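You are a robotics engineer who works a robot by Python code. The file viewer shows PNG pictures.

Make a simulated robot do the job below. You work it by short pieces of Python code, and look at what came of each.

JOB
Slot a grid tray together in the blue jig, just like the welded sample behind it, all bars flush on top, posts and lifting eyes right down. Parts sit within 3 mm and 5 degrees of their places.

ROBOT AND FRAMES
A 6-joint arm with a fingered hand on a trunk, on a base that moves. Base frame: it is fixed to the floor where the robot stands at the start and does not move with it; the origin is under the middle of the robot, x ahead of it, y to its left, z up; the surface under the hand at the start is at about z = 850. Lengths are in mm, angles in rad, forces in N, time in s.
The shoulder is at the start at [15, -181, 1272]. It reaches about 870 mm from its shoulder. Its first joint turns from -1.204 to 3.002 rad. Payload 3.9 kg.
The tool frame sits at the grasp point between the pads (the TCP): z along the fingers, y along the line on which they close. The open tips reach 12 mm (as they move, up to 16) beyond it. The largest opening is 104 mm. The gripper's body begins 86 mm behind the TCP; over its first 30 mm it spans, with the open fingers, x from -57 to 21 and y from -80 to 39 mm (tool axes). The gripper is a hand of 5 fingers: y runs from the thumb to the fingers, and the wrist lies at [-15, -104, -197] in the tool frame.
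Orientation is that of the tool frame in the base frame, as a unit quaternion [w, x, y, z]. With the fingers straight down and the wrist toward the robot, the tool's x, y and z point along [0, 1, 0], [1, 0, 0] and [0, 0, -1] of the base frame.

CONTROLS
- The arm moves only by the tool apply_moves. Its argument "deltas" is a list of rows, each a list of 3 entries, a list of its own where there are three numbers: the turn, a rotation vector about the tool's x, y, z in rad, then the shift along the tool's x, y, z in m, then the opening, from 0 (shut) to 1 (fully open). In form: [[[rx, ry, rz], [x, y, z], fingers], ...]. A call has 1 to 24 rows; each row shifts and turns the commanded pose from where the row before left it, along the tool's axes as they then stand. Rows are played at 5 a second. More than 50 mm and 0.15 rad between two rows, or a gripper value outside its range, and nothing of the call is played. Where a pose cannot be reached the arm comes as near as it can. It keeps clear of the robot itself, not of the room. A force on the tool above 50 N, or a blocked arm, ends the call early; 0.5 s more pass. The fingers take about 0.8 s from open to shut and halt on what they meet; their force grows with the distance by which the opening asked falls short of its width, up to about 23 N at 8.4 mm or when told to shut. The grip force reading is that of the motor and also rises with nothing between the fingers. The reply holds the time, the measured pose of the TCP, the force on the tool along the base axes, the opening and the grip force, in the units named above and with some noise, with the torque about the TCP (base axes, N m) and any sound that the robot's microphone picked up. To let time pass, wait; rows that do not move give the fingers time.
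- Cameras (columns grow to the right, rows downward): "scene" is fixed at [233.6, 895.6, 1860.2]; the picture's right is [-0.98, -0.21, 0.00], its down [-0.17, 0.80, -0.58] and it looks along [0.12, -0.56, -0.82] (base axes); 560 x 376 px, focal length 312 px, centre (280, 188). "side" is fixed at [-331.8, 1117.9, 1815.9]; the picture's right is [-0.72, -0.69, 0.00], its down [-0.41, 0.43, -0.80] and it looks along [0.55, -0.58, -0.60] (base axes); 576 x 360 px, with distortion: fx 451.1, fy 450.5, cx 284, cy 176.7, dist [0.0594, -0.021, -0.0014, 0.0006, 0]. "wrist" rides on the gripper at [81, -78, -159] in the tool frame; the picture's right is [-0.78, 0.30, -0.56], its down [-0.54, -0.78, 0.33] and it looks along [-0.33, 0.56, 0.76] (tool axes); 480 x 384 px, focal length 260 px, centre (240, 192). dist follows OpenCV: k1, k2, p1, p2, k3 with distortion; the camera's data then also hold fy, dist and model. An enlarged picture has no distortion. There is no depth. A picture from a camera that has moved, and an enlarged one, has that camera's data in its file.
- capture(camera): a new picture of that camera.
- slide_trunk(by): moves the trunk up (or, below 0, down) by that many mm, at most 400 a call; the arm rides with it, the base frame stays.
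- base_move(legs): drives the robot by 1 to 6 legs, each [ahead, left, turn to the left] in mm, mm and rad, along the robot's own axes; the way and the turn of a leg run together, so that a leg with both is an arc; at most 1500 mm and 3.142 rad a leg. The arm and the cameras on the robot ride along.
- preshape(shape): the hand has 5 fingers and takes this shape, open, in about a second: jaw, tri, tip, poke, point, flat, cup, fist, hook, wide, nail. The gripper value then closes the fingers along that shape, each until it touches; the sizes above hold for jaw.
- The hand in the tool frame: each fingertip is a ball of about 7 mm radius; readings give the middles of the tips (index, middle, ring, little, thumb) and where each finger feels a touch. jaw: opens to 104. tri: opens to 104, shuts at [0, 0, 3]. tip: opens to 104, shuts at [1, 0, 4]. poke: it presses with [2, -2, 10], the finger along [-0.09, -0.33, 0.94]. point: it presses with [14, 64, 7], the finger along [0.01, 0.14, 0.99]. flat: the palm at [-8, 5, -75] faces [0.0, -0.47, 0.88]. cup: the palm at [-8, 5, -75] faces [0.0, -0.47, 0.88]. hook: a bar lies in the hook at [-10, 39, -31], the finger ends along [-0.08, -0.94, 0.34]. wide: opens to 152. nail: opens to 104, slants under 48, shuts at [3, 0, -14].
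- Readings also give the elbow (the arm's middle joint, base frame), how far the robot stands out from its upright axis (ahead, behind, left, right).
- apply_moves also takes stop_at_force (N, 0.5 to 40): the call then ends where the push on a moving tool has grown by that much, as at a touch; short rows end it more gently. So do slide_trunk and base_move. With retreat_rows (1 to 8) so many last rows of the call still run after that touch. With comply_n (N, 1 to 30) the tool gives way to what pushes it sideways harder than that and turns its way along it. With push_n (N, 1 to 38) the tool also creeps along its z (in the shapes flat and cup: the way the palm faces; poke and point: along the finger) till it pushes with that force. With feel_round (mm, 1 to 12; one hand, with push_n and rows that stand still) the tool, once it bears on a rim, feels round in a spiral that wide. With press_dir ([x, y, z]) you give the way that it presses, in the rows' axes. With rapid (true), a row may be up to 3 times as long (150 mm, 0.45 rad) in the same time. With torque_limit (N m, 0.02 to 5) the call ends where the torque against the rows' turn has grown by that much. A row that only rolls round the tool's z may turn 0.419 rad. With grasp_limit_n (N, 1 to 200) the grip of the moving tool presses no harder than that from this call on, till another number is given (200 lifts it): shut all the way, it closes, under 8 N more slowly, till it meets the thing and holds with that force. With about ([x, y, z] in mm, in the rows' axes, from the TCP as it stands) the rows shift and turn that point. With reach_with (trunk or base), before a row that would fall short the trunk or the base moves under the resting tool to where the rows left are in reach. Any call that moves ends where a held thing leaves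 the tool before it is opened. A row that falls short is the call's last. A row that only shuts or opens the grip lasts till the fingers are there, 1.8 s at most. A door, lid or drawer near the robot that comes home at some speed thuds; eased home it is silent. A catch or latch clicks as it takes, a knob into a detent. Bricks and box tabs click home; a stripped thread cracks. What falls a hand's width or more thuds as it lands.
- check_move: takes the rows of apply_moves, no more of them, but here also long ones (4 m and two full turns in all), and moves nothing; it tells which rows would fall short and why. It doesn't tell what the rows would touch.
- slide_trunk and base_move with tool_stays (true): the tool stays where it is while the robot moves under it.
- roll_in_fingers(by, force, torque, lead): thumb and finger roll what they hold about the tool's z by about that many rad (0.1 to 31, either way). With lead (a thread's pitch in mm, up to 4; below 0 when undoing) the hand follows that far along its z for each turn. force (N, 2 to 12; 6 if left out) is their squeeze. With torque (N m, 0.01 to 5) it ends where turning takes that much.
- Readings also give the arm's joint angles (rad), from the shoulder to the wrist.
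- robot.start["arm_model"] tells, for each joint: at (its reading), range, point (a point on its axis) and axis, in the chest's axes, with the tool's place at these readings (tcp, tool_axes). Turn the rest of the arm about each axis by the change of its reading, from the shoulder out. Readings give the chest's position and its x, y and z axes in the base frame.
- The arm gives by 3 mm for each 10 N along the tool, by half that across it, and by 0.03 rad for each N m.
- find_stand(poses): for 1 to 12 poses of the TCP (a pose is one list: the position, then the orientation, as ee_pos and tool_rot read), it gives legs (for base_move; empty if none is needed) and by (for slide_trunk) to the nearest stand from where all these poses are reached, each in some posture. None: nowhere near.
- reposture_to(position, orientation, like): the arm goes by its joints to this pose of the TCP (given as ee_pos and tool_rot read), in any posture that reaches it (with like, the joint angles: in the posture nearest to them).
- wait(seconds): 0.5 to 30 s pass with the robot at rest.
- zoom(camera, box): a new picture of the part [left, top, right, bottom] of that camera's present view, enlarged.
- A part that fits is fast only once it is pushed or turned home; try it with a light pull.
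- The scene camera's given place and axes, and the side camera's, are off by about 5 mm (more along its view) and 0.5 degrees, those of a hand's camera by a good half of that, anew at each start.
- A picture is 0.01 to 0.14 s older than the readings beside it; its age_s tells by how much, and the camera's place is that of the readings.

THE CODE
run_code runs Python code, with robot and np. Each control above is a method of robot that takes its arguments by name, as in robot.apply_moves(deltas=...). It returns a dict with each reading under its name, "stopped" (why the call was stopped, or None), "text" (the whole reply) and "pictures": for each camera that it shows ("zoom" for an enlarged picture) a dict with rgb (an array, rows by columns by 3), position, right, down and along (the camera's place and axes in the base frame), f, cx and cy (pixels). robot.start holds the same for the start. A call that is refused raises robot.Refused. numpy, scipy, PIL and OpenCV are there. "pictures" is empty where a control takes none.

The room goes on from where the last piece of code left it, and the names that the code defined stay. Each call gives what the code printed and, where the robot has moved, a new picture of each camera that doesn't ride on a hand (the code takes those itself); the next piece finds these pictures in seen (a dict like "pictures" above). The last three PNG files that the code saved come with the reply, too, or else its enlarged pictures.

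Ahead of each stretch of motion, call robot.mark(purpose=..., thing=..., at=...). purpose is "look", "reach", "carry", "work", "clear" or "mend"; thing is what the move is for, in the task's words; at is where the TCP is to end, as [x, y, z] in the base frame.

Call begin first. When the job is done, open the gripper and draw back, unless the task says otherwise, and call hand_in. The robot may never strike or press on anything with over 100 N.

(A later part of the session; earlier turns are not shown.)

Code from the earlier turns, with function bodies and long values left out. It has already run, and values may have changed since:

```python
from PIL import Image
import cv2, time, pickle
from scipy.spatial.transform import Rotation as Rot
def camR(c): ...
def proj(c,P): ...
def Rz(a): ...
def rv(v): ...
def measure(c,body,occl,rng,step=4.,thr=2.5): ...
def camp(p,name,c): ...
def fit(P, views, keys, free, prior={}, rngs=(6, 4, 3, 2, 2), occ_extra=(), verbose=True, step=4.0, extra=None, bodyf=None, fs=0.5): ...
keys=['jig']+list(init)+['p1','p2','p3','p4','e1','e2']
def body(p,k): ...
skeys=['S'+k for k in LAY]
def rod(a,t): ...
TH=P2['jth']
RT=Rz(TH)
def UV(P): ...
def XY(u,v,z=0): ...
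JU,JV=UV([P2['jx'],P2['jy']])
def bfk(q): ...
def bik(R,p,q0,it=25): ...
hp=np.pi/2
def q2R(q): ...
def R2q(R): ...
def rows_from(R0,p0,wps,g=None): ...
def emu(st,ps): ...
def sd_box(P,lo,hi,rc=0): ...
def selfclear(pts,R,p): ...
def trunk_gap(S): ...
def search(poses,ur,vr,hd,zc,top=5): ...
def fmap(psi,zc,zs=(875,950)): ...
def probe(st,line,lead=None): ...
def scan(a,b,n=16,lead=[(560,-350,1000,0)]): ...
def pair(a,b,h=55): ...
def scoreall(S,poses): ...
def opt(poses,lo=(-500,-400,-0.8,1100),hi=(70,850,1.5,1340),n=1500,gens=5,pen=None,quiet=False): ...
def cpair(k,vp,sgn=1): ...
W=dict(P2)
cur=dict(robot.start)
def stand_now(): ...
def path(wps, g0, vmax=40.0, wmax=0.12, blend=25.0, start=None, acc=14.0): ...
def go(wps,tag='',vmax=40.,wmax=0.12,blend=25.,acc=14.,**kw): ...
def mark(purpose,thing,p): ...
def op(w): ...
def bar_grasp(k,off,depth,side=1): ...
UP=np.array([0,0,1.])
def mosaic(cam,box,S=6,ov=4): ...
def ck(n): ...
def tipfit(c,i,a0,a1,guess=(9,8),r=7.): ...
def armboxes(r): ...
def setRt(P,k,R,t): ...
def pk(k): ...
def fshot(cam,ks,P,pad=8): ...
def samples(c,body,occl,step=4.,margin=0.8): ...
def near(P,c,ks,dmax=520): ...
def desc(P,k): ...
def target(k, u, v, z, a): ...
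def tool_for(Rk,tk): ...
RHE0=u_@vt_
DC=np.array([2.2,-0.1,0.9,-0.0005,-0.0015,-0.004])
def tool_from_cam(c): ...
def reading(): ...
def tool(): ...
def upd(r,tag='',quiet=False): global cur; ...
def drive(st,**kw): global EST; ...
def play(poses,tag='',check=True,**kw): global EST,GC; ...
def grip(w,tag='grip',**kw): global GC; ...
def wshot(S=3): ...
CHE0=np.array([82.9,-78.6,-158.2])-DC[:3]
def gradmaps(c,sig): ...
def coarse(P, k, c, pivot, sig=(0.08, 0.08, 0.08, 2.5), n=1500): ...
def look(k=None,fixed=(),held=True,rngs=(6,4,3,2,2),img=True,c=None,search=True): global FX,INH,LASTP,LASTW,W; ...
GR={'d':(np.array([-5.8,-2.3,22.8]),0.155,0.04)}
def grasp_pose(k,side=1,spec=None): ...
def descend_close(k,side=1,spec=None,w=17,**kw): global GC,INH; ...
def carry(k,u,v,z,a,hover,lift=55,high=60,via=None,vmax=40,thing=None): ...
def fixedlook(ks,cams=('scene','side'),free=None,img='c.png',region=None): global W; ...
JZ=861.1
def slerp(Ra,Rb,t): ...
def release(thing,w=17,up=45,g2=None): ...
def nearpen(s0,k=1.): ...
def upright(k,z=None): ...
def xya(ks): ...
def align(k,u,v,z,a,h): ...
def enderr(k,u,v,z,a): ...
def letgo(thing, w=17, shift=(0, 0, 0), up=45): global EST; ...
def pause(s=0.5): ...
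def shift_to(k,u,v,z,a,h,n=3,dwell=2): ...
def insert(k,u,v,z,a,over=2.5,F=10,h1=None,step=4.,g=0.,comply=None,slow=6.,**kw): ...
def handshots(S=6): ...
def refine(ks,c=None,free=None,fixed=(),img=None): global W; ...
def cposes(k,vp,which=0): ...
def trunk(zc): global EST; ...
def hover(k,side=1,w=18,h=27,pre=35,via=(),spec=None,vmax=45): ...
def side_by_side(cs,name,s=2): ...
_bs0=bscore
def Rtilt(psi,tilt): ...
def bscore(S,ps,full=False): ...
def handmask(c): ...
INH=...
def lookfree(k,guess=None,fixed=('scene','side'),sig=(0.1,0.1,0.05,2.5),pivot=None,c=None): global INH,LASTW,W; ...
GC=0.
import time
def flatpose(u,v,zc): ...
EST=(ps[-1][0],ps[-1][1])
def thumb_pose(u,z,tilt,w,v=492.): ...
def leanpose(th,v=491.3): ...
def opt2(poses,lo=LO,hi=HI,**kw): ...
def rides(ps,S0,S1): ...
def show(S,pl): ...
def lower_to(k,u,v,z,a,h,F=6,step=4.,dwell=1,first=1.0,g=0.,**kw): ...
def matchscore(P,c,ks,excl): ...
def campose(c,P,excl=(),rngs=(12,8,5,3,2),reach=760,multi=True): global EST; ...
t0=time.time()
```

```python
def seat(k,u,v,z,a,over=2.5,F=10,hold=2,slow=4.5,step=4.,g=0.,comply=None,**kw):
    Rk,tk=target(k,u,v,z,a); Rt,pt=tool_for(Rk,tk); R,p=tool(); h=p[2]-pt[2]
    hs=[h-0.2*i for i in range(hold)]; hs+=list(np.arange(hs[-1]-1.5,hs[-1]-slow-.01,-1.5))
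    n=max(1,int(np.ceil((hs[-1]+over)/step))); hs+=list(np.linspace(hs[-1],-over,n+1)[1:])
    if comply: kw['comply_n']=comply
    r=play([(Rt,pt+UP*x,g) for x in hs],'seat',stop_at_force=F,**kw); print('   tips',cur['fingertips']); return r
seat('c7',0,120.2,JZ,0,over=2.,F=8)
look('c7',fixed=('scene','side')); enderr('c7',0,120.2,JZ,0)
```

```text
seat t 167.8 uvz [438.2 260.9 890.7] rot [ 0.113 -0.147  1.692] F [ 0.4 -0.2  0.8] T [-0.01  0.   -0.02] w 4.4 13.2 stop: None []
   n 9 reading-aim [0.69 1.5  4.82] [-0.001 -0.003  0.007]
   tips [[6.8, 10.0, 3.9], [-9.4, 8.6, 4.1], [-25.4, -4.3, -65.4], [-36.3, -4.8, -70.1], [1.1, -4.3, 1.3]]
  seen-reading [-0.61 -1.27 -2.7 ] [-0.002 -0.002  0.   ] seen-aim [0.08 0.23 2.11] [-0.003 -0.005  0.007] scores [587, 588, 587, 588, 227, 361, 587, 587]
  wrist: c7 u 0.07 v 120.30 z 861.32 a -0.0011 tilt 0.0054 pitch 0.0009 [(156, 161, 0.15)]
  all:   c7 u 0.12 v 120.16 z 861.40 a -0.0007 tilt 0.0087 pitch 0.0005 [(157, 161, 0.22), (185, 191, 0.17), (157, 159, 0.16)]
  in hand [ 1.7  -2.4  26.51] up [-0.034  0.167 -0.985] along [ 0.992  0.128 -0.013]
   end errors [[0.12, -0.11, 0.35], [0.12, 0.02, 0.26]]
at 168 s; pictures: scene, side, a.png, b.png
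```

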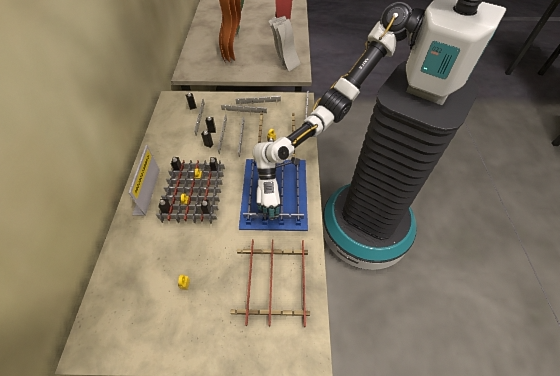

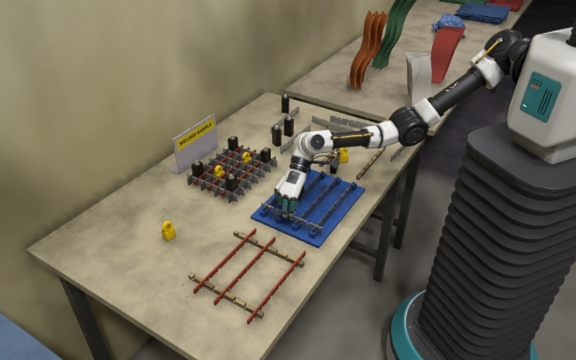

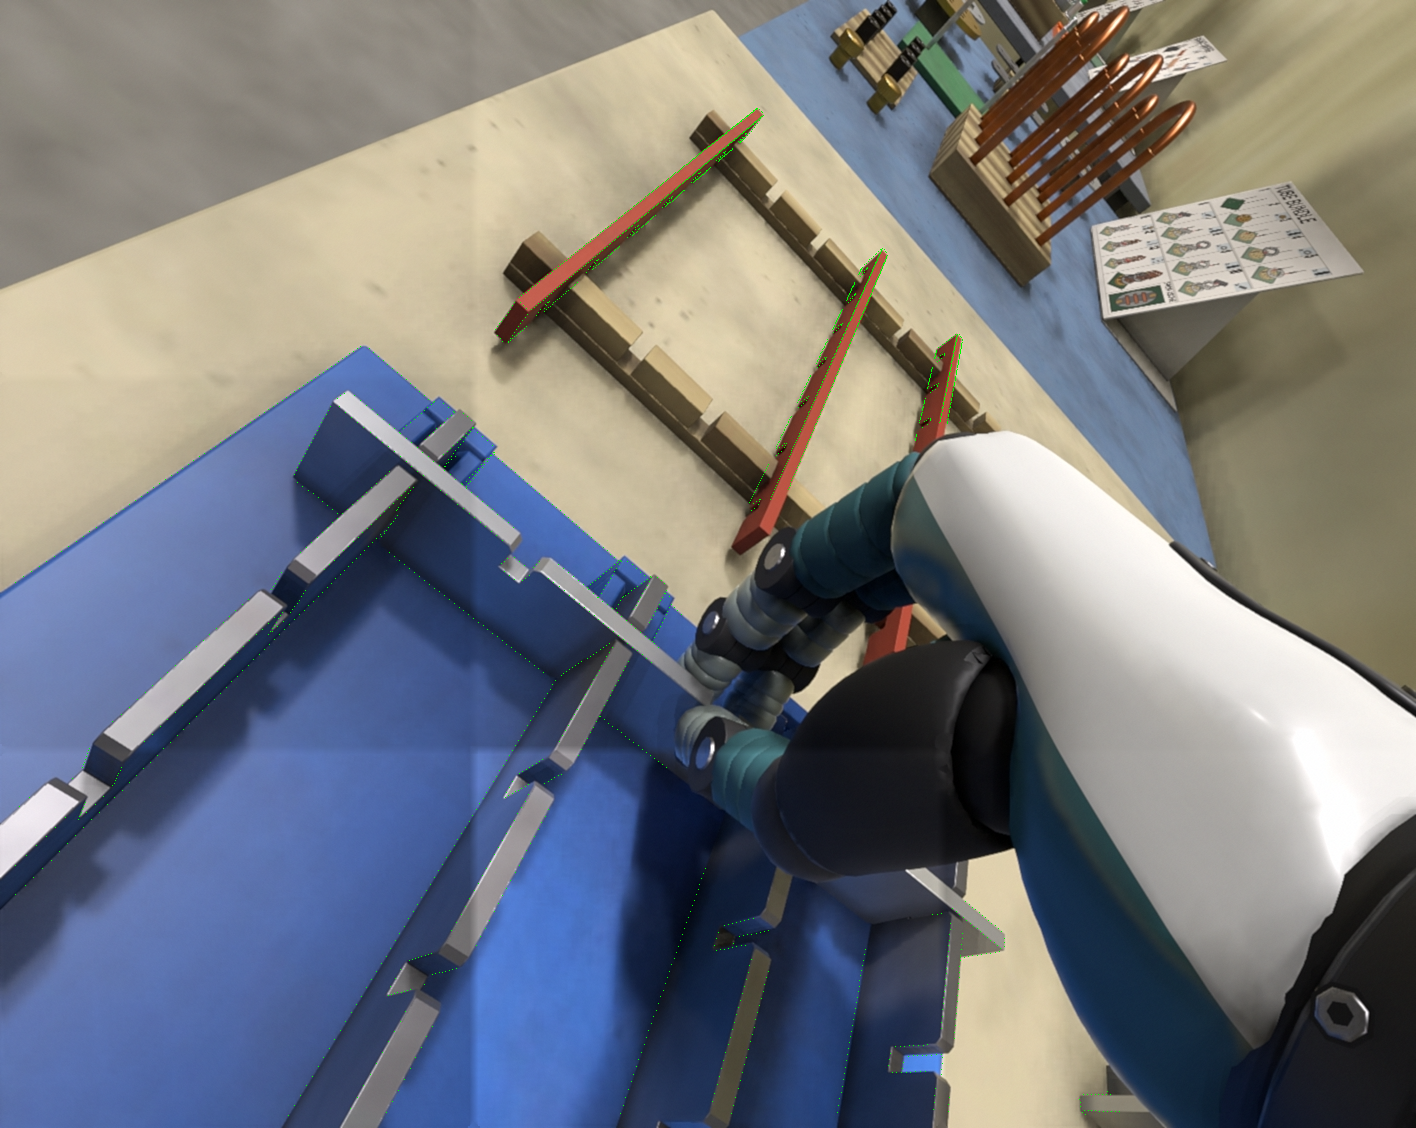

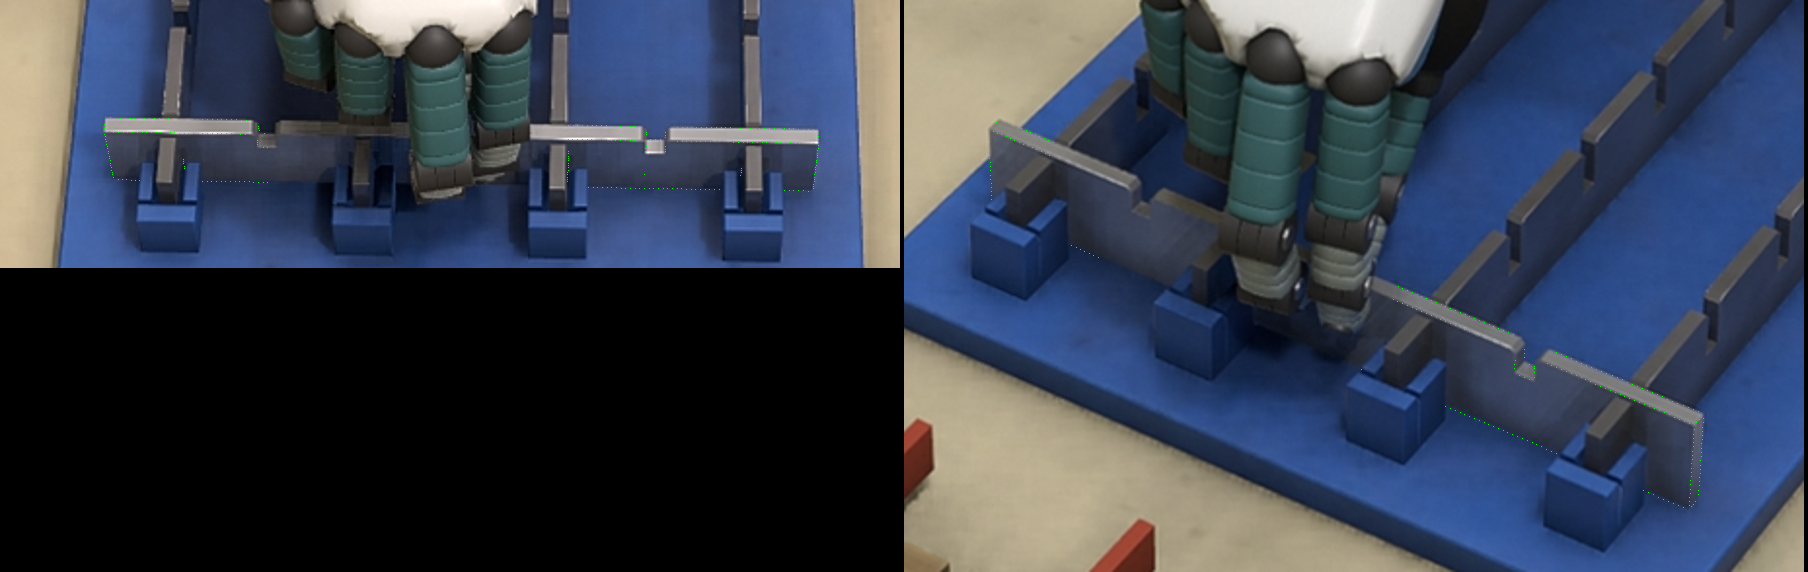

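```python
def settle(k,z):
    W[k+'.rx']=0.; W[k+'.ry']=0.; W[k+'.z']=z-W['zt']
print(desc(W,'c7'))
loose=['c1','c2','c3','c4','c5','c6','p1','p2','p3','p4','e2']
W0=dict(W)
for k in loose: print('was',desc(W,k))
fixedlook(loose,free=xya(loose))
```

```text
c7 u 0.12 v 120.16 z 861.40 a -0.0007 tilt 0.0087 pitch 0.0005
was c1 u 155.91 v -294.76 z 850.00 a 1.5674 tilt 0.0000 pitch 0.0000
was c2 u 241.83 v -310.00 z 850.00 a 1.5456 tilt 0.0000 pitch 0.0000
was c3 u 362.94 v -418.93 z 850.00 a 1.5653 tilt 0.0000 pitch 0.0000
was c4 u 160.63 v -475.30 z 850.00 a -0.0902 tilt 0.0000 pitch 0.0000
was c5 u 95.64 v -542.29 z 850.00 a 0.1159 tilt 0.0000 pitch 0.0000
was c6 u -140.62 v -488.19 z 850.00 a 1.4940 tilt 0.0000 pitch 0.0000
was p1 u 18.79 v -208.44 z 850.00 a 1.7815 tilt 0.0000 pitch 0.0000
was p2 u 296.39 v -249.36 z 850.00 a -0.4463 tilt 0.0000 pitch 0.0000
was p3 u 294.05 v -336.49 z 850.00 a 0.0740 tilt 0.0000 pitch 0.0000
was p4 u 412.24 v -496.95 z 850.00 a 0.4380 tilt 0.0000 pitch 0.0000
was e2 u 21.79 v -285.89 z 850.00 a 0.8332 tilt 0.0000 pitch 0.0000
   c1 u 155.87 v -294.49 z 850.00 a 1.5684 tilt 0.0000 pitch 0.0000 [(63, 63, 0.11), None]
   c2 u 241.81 v -309.67 z 850.00 a 1.5461 tilt 0.0000 pitch 0.0000 [(329, 346, 0.12), None]
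   c3 u 363.03 v -419.01 z 850.00 a 1.5653 tilt 0.0000 pitch 0.0000 [(312, 343, 0.13), (45, 55, 0.18)]
   c4 u 160.72 v -475.23 z 850.00 a -0.0896 tilt 0.0000 pitch 0.0000 [(348, 369, 0.2), None]
   c5 u 95.78 v -542.24 z 850.00 a 0.1155 tilt 0.0000 pitch 0.0000 [(348, 371, 0.16), (14, 14, 0.06)]
   c6 u -140.81 v -488.33 z 850.00 a 1.4959 tilt 0.0000 pitch 0.0000 [(43, 43, 0.25), None]
   p1 u 18.79 v -208.44 z 850.00 a 1.7815 tilt 0.0000 pitch 0.0000 [None, None]
   p2 u 296.45 v -249.42 z 850.00 a -0.4675 tilt 0.0000 pitch 0.0000 [(142, 143, 0.12), (26, 26, 0.14)]
   p3 u 294.00 v -336.28 z 850.00 a 0.0779 tilt 0.0000 pitch 0.0000 [(138, 139, 0.11), None]
   p4 u 411.81 v -496.11 z 850.00 a 0.4270 tilt 0.0000 pitch 0.0000 [(145, 145, 0.28), (116, 117, 0.27)]
   e2 u 21.79 v -285.89 z 850.00 a 0.8332 tilt 0.0000 pitch 0.0000 [None, None]
at 168 s; pictures: none, as the robot has not moved
```

```python
def handsph(w):
    a=w/2+7.5; S=[]
    def chain(pts):
        for (p0,r0),(p1,r1) in zip(pts[:-1],pts[1:]):
            n=max(2,int(np.linalg.norm(np.subtract(p1,p0))/5)+1)
            for t in np.linspace(0,1,n): S.append(list(np.array(p0)*(1-t)+np.array(p1)*t)+[r0*(1-t)+r1*t])
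    f=w/104
    for x,xk,dz in((9,13,0),(-9,-8,3)):
        chain([((x,a+1,6),7.),((x,a,3.5),7.5),((x+1,a+9-9*f,-14+dz*.3),8.5),(((x+xk)/2,a+21-22*f,-35+dz),9.5),((xk,27,-80+dz),11)])
    chain([((0,-a-1,6),7.),((0,-a,3),7.5),((3,-a-10+10*f,-20),9.5),((6,-a-24+32*f,-52),13),((5,-38,-85),22)])
    chain([((-25,-5,-62),7.5),((-27,8,-45),8.5),((-28,26,-46),9.5),((-29,24,-82),11)])
    chain([((-37,-6,-68),7.5),((-42,6,-54),8),((-45,22,-56),9),((-48,18,-86),10)])
    for x in(-40,-18,4):
        for y in(-60,-30,0,20): S.append([x,y,-104,20])
    S.append([81,-78,-159,32]); S.append([-15,-104,-197,65])
    return np.array(S)
R,p=tool(); S=handsph(4.4); ims=[]
for c in handshots():
    cc=camp(W,c['cam'],c); im=cv2.resize(c['rgb'],None,fx=2,fy=2,interpolation=cv2.INTER_CUBIC); X=S[:,:3]@R.T+p; uv=proj(cc,X)*2; d=(X-cc['position'])@cc['along']
    for (x,y),r in list(zip(uv,S[:,3]*cc['f']/d*2))[::2]: cv2.circle(im,(int(x),int(y)),int(r),(255,255,0),1)
    ims.append(im)
H=max(i.shape[0] for i in ims); Image.fromarray(np.concatenate([np.pad(i,((0,H-i.shape[0]),(0,4),(0,0))) for i in ims],1)).save('b.png')
cc=camp(LASTP,'w',LASTW); im=LASTW['rgb'].copy(); X=S[:-2,:3]@R.T+p; uv=proj(cc,X); d=(X-cc['position'])@cc['along']
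for (x,y),r,s in zip(uv,S[:-2,3]*cc['f']/d,S):
    if s[2]>-70: cv2.circle(im,(int(x),int(y)),int(r),(255,255,0),1)
Image.fromarray(im).save('a.png')
```

```text
at 168 s; pictures: b.png, a.png
```

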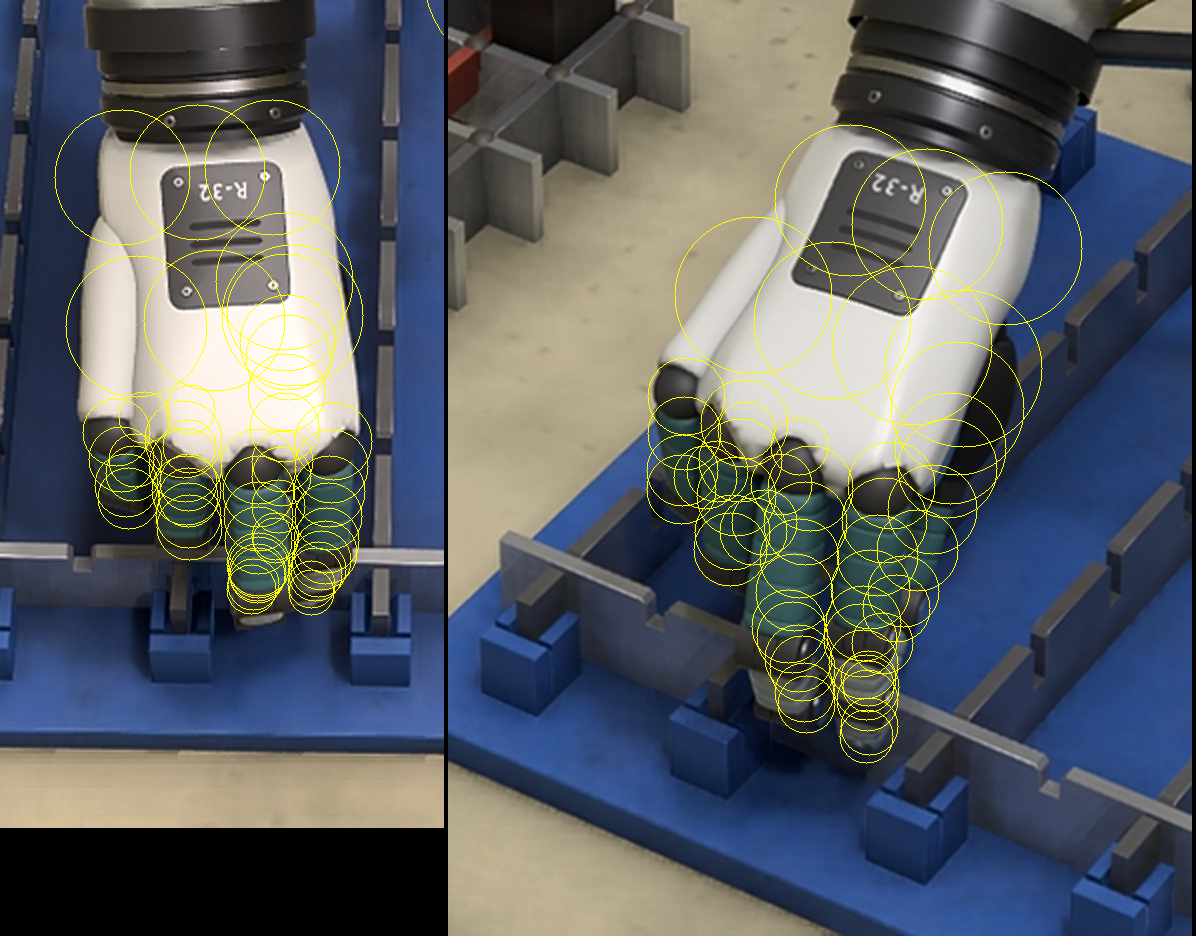

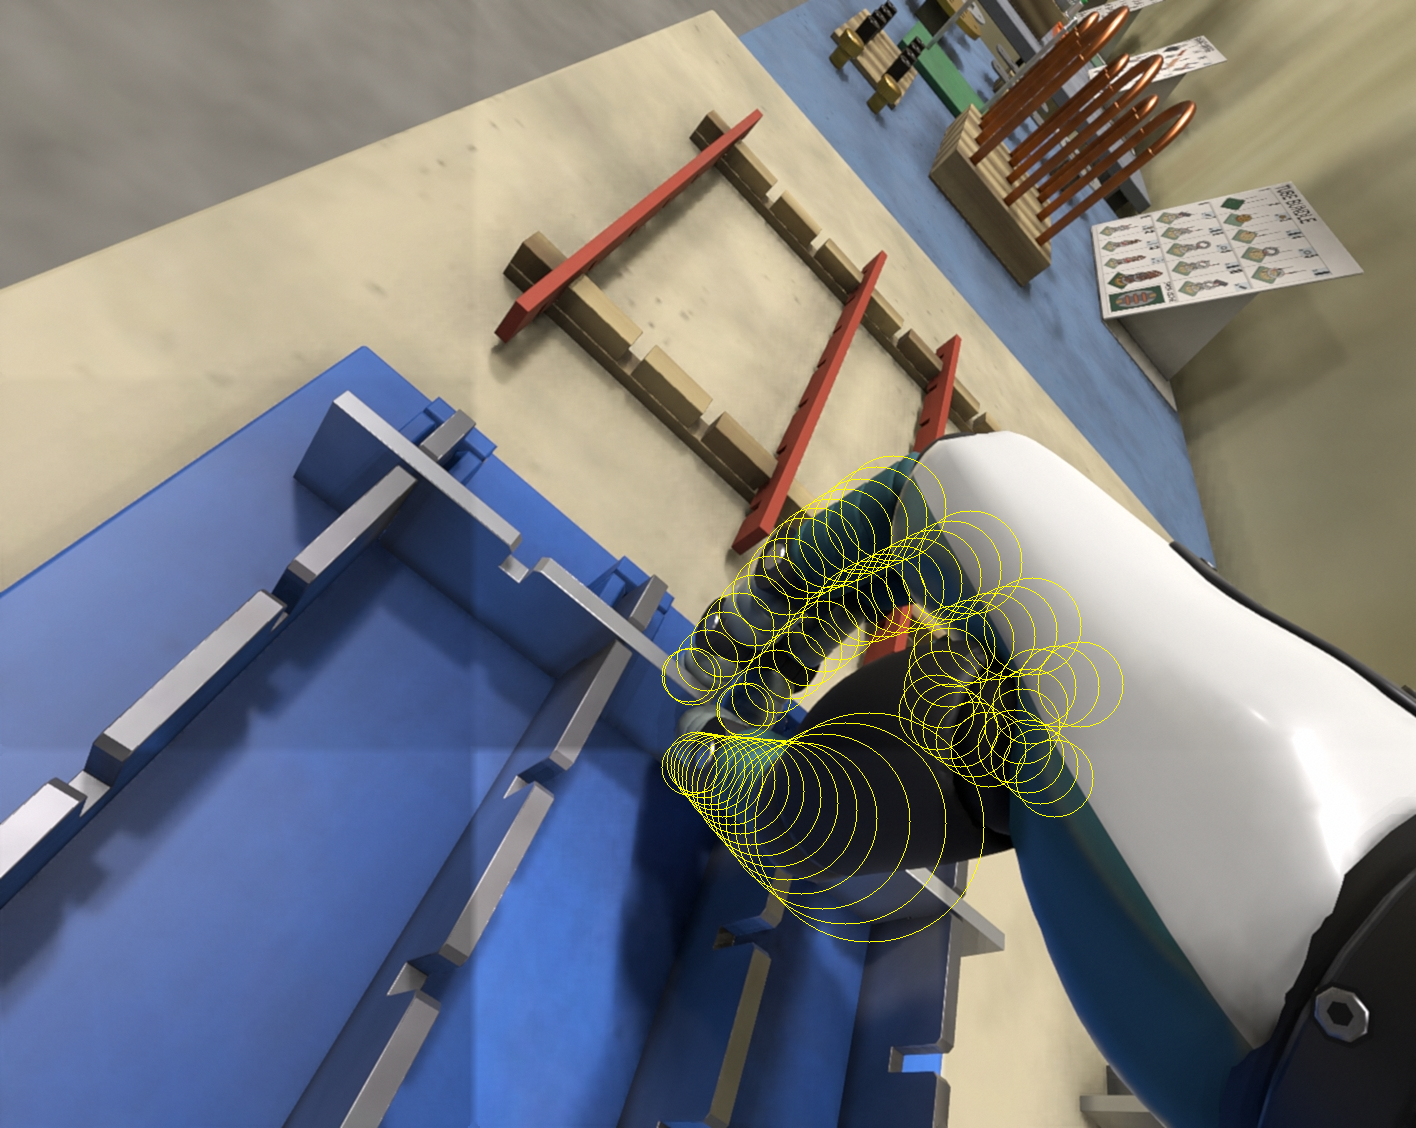

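```python
def handsph(w):
    a=w/2+7.5; S=[]
    def chain(pts):
        for (p0,r0),(p1,r1) in zip(pts[:-1],pts[1:]):
            n=max(2,int(np.linalg.norm(np.subtract(p1,p0))/5)+1)
            for t in np.linspace(0,1,n): S.append(list(np.array(p0)*(1-t)+np.array(p1)*t)+[r0*(1-t)+r1*t])
    f=w/104
    for x,xk,e in((9,13,0),(-9,-9,1)):
        chain([((x,a+1,6),7.),((x,a,3.5),7.5),((x+1-2*e,a+10+6*e-(10+4*e)*f,-14+e),8.5),(((x+xk)/2,a+21+7*e-(22+4*e)*f,-35+e),9.5),((xk,27,-80+3*e),11)])
    chain([((0,-a-1,6),7.),((0,-a,3),7.5),((3,-a-10+10*f,-20),9.5),((6,-a-24+32*f,-52),13),((5,-38,-85),22)])
    chain([((-25,-5,-62+12*f),7.5),((-27,8,-45+8*f),8.5),((-28,28,-46),9.5),((-29,24,-82),11)])
    chain([((-37,-6,-68+12*f),7.5),((-42,6,-54+8*f),8),((-45,24,-56),9),((-48,18,-86),10)])
    for x in(-40,-18,4):
        for y in(-60,-30,0,20): S.append([x,y,-104,20])
    S.append([81,-78,-159,32]); S.append([-15,-104,-197,65])
    return np.array(S)
BOX={'d':[(140,2.5,0,30)],'c':[(110,2.5,0,30)],'r':[(140,2.5,0,16)],'p':[(16.5,11.6,0,75),(7,7,75,88)],'e':[(16.5,11.8,0,36),(16,5,36,64)]}
def obstacles(excl=()):
    O=[]
    for k in keys+skeys:
        if k=='jig' or k in excl: continue
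        R,t=body(W,k)[2:4]
        for hx,hy,z0,z1 in BOX[k[1] if k[0]=='S' else k[0]]: O.append((k,R,t+R@[0,0,(z0+z1)/2],np.array([hx,hy,(z1-z0)/2])))
    O.append(('sign',Rz(TH),XY(930,141,925),np.array([25,140,75.])))
    return O
def partsph(k):
    S=[]
    for hx,hy,z0,z1 in BOX[k[0]]:
        for x in np.linspace(-hx,hx,max(2,int(hx/3))):
            for y in(-hy,hy):
                for z in(z0,(z0+z1)/2,z1): S.append([x,y,z,0])
    return np.array(S,float)
def clearance(poses,held=None,excl=(),ih=None,w=None,quiet=False,sub=3,start=None):
    O=obstacles(list(excl)+([held] if held else [])); best={}; P=[start or (tool()+(GC,))]+list(poses); ih=ih or INH
    for i,(a,b) in enumerate(zip(P[:-1],P[1:])):
        for t in np.arange(1,sub+1)/sub:
            R=slerp(a[0],b[0],t); p=a[1]+(b[1]-a[1])*t; S=handsph(max(w or 0,104*(a[2]+(b[2]-a[2])*t))); nh=len(S)
            if held: Q=partsph(held); Q[:,:3]=Q[:,:3]@ih[0].T+ih[1]; S=np.r_[S,Q]
            X=S[:,:3]@R.T+p
            for k,Ro,c,h in O:
                if np.linalg.norm(c-p)>450: continue
                q=np.abs((X-c)@Ro)-h; d=np.linalg.norm(np.maximum(q,0),axis=1)+np.minimum(q.max(1),0)-S[:,3]; j=d.argmin()
                if d[j]<best.get(k,(1e9,))[0]: best[k]=(round(float(d[j]),1),i,'part' if j>=nh else tuple(int(x) for x in S[j,:3]))
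    out=sorted(best.items(),key=lambda x:x[1][0])[:5]
    if not quiet: print('   clearance',out)
    return out
def margins(poses,S=None):
    S=stand_now() if S is None else S; out=[]
    for R,p,g in poses:
        m=_bs0(S[None],tuple(UV(p))+(np.arctan2(*UV(R[:,1])[[1,0]]),),False,Rt=R)[0][0]; out.append(round(float(m),2))
    return out
GR['c']=([0,-0.5,21.5],0,0.03)
def sidefor(k,psi,spec=None):
    return max((1,-1),key=lambda s:UV(grasp_pose(k,s,spec)[0][:,1])[:2]@[np.cos(psi),np.sin(psi)])
settle('c7',JZ)
sd=sidefor('c1',0); Rg,pg,ih=grasp_pose('c1',sd); R,p=tool(); print(UV(pg),sd)
ps=path([(R,p+UP*40,op(17)),(slerp(R,Rg,0.55),XY(535,40,945),op(20)),(Rg,pg+UP*62,op(22)),(Rg,pg+UP*27,op(18))],op(17),vmax=45,wmax=0.14,acc=10,blend=25)
print(len(ps),margins(ps)); clearance(ps,excl=['c7'])
```

```text
[ 592.141 -153.296  871.503] 1
18 [0.41, 0.41, 0.39, 0.37, 0.32, 0.29, 0.27, 0.27, 0.29, 0.33, 0.38, 0.45, 0.54, 0.54, 0.49, 0.53, 0.59, 0.57]
   clearance [('d3', (10.2, 0, (9, 13, -2))), ('d2', (11.6, 0, (-9, 10, 3))), ('c1', (12.2, 17, (0, -17, 6))), ('d1', (37.7, 7, (-9, 17, 6))), ('c2', (54.5, 17, (-10, 30, -13)))]
at 168 s; pictures: none, as the robot has not moved
```

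```python
def release(thing,w=17,ease=0,up=40):
    R,p=tool(); mark('clear',thing,p+UP*up)
    play([(R,p,0.)]*ease+[(R,p,op(w))],'open',check=False); print('   tips',cur['fingertips'],'touch',cur.get('touch'))
release('cross bar',17,ease=1)
mark('reach','cross bar',pg)
play(ps+[ps[-1]],'hover'); print(cur['fingertips'])
look(None); refine(['c1'],img='a.png'); refine(['c2','p2','p3']); fixedlook(['c7'],img=None,free=xya(['c7'])+['c7.z'])
```

```text
open t 169.3 uvz [439.2 260.5 886.7] rot [ 0.112 -0.146  1.694] F [-1.4  0.1 -0.5] T [-0.02  0.01  0.01] w 19.8 0.0 stop: None []
   n 2 reading-aim [ 1.66  0.87 -1.3 ] [-0.     0.002  0.002]
   tips [[8.7, 16.2, 2.8], [-9.6, 15.0, 2.9], [-25.1, -5.4, -56.9], [-37.0, -8.0, -63.8], [0.1, -16.8, 1.8]] touch None
hover t 174.0 uvz [ 593.5 -152.5  895. ] rot [ 0.004 -0.027 -0.004] F [ 0.3 -0.5 -0.7] T [ 0.04  0.01 -0.01] w 19.0 0.1 stop: None []
   n 19 reading-aim [ 1.31  0.78 -3.5 ] [ 0.004  0.003 -0.001]
[[8.8, 15.6, 4.7], [-9.0, 17.3, 4.5], [-24.6, -7.9, -54.7], [-36.6, -7.3, -61.1], [0.4, -15.8, 2.8]]
  seen-reading [-1.44 -1.13 -0.7 ] [-0.001  0.001 -0.004] seen-aim [-0.12 -0.35 -4.2 ] [ 0.003  0.004 -0.005] scores [420, 189, 252, 359, 418, 420, 418, 420]
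  seen-reading [-1.43 -1.13 -0.68] [-0.001  0.002 -0.004] seen-aim [ 0.01 -0.    0.02] [ 0.  0. -0.] scores [420, 420, 252, 362, 418, 420, 420, 420]
   c1 u 156.01 v -294.61 z 850.00 a 1.5684 tilt 0.0000 pitch 0.0000 [(152, 161, 0.35)]
  seen-reading [-1.36 -1.13 -0.62] [-0.001  0.002 -0.004] seen-aim [0.06 0.01 0.05] [-0.     0.001 -0.   ] scores [430, 429, 246, 381, 430, 430, 430, 430]
   c2 u 241.86 v -309.76 z 850.00 a 1.5479 tilt 0.0000 pitch 0.0000 [(134, 139, 0.4)]
   p2 u 296.17 v -248.95 z 850.00 a -0.4367 tilt 0.0000 pitch 0.0000 [(113, 120, 0.13)]
   p3 u 293.72 v -336.14 z 850.00 a 0.0556 tilt 0.0000 pitch 0.0000 [(45, 46, 0.17)]
   c7 u 0.17 v 120.36 z 861.42 a -0.0012 tilt 0.0000 pitch 0.0000 [(308, 316, 0.22), (281, 284, 0.21)]
at 174 s; pictures: scene, side, a.png
```

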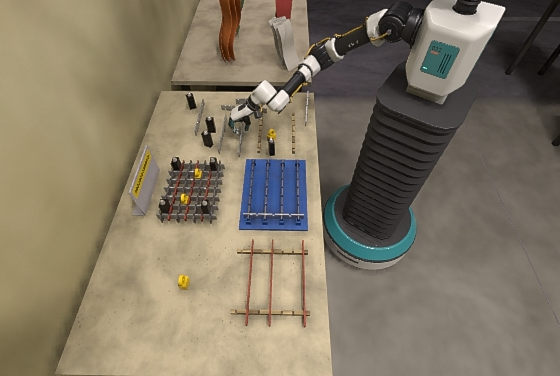

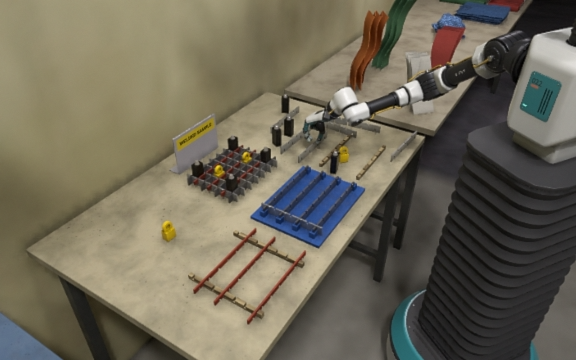

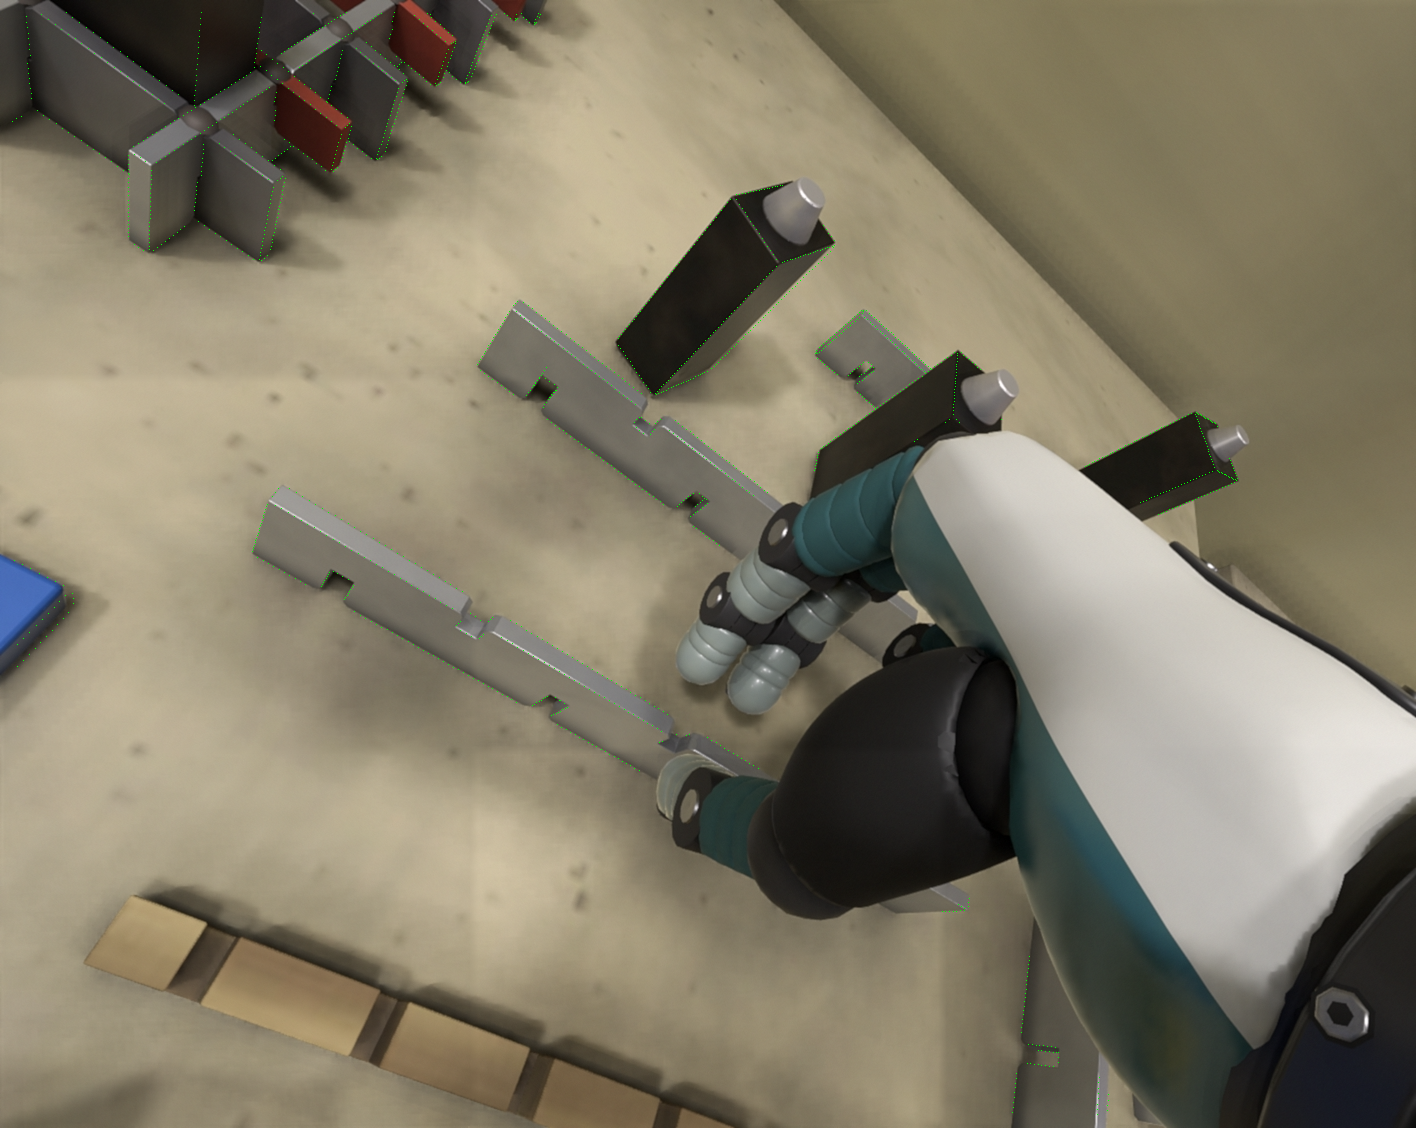

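```python
descend_close('c1',1,w=17,grasp_limit_n=13)
look('c1');
```

```text
grasp t 176.4 uvz [ 593.2 -153.2  872.7] rot [ 0.003 -0.029 -0.004] F [-0.2  0.4  0.4] T [0.   0.01 0.03] w 1.9 13.0 stop: None []
   n 6 reading-aim [0.94 0.24 1.2 ] [ 0.003  0.001 -0.001]
   tips [[9.0, 7.2, 3.9], [-8.7, 7.0, 4.1], [-25.0, -7.1, -57.4], [-36.9, -7.5, -64.2], [0.6, -8.1, 2.4]] touch [[9.7, 3.1, 4.3], [-8.7, 3.2, 4.1], None, None, [0.0, -2.2, 3.4]]
  seen-reading [-1.08 -0.15 -0.68] [-0.001  0.005 -0.003] seen-aim [-0.14  0.09  0.52] [ 0.002  0.006 -0.004] scores [364, 364, 226, 322, 365, 364, 364, 364]
  wrist: c1 u 155.70 v -294.88 z 849.89 a 1.5645 tilt 0.0038 pitch 0.0016 [(159, 163, 0.14)]
  in hand [-0.4  -0.55 22.13] up [ 0.004  0.027 -1.   ] along [ 1.    -0.001  0.004]
at 176 s; pictures: scene, side, a.png
```

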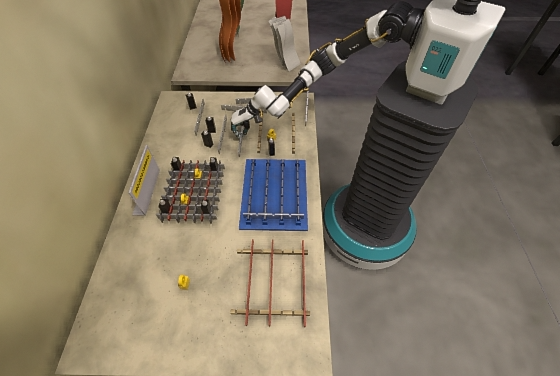

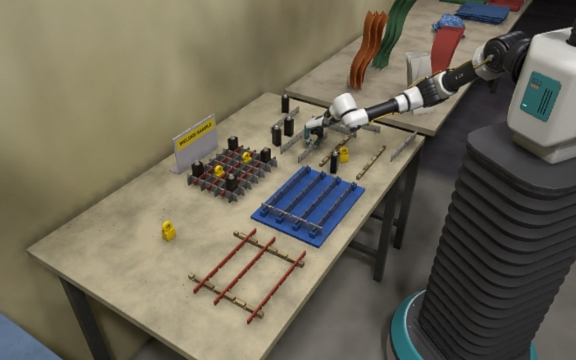

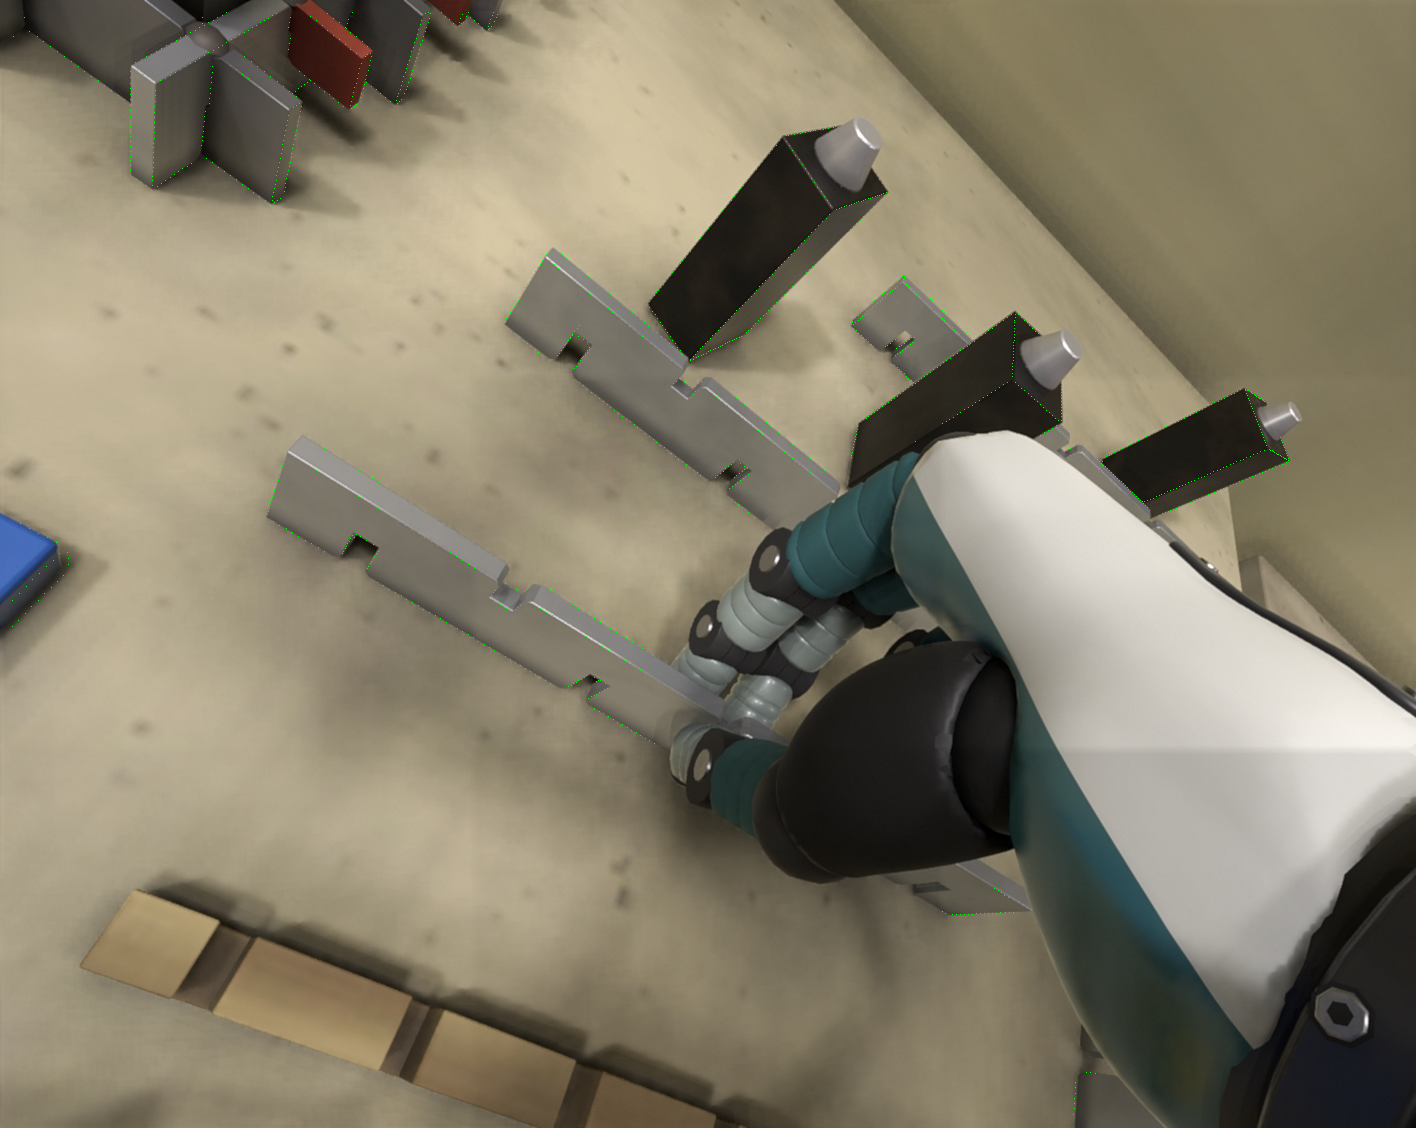

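```python
def goal(k,u,v,z,a,psi):
    best=max((Rz(TH+a+s) for s in(0,np.pi)),key=lambda Rk:UV((Rk@INH[0].T)[:,1])[:2]@[np.cos(psi),np.sin(psi)])
    return tool_for(best,XY(JU+u,JV+v,z))
def plan_carry(k,Rt,pt,via,lift=45,high=62,h=36,vmax=42,wmax=0.125,back=(0,0,0),acc=9,blend=24):
    R,p=tool()
    ps=path([(R,p+UP*lift,0)]+[(slerp(R,Rt,t),XY(*x),0) for t,x in via]+[(Rt,pt+UP*high+XY(*back),0),(Rt,pt+UP*h,0)],0,vmax=vmax,wmax=wmax,acc=acc,blend=blend)
    print(len(ps),margins(ps)); cl=clearance(ps,held=k,w=5); return ps,cl
Rt,pt=goal('c1',0,80.2,JZ,0,hp)
ps,cl=plan_carry('c1',Rt,pt,[(0.5,(535,30,948))],back=(4,-10,0))
assert cl[0][1][0]>3
mark('carry','cross bar',pt)
play(ps+[ps[-1]],'carry'); print(cur['fingertips'])
look('c1'); enderr('c1',0,80.2,JZ,0)
```

```text
19 [0.49, 0.55, 0.58, 0.58, 0.56, 0.5, 0.45, 0.4, 0.36, 0.33, 0.31, 0.29, 0.3, 0.32, 0.35, 0.37, 0.37, 0.36, 0.35]
   clearance [('d1', (6.0, 18, 'part')), ('d2', (6.0, 18, 'part')), ('d3', (6.0, 18, 'part')), ('d4', (6.0, 18, 'part')), ('c7', (27.5, 18, (-9, 11, 6)))]
carry t 181.6 uvz [433.3 220.1 919.6] rot [ 0.019 -0.019  1.574] F [ 0.8 -0.2 -1.9] T [ 0.01 -0.    0.  ] w 0.3 13.6 stop: None []
   n 20 reading-aim [-2.84 -1.24  0.36] [-0.003 -0.004  0.004]
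[[8.4, 6.9, 3.6], [-10.6, 6.4, 2.8], [-25.4, -4.5, -66.6], [-37.3, -4.2, -70.7], [0.2, -7.4, 3.2]]
  seen-reading [-1.04 -0.86 -1.99] [-0.001 -0.002 -0.003] seen-aim [-3.88 -2.1  -1.63] [-0.004 -0.005  0.001] scores [520, 217, 477, 523, 258, 597, 511, 835]
  wrist: c1 u -3.03 v 77.34 z 894.62 a -0.0629 tilt 0.0010 pitch 0.0186 [(170, 179, 0.22)]
  in hand [-1.12 -1.24 22.96] up [ 0.017  0.026 -1.   ] along [0.998 0.063 0.018]
   end errors [[-3.23, -8.51, 35.19], [-2.84, 2.79, 31.85]]
at 182 s; pictures: scene, side, a.png
```

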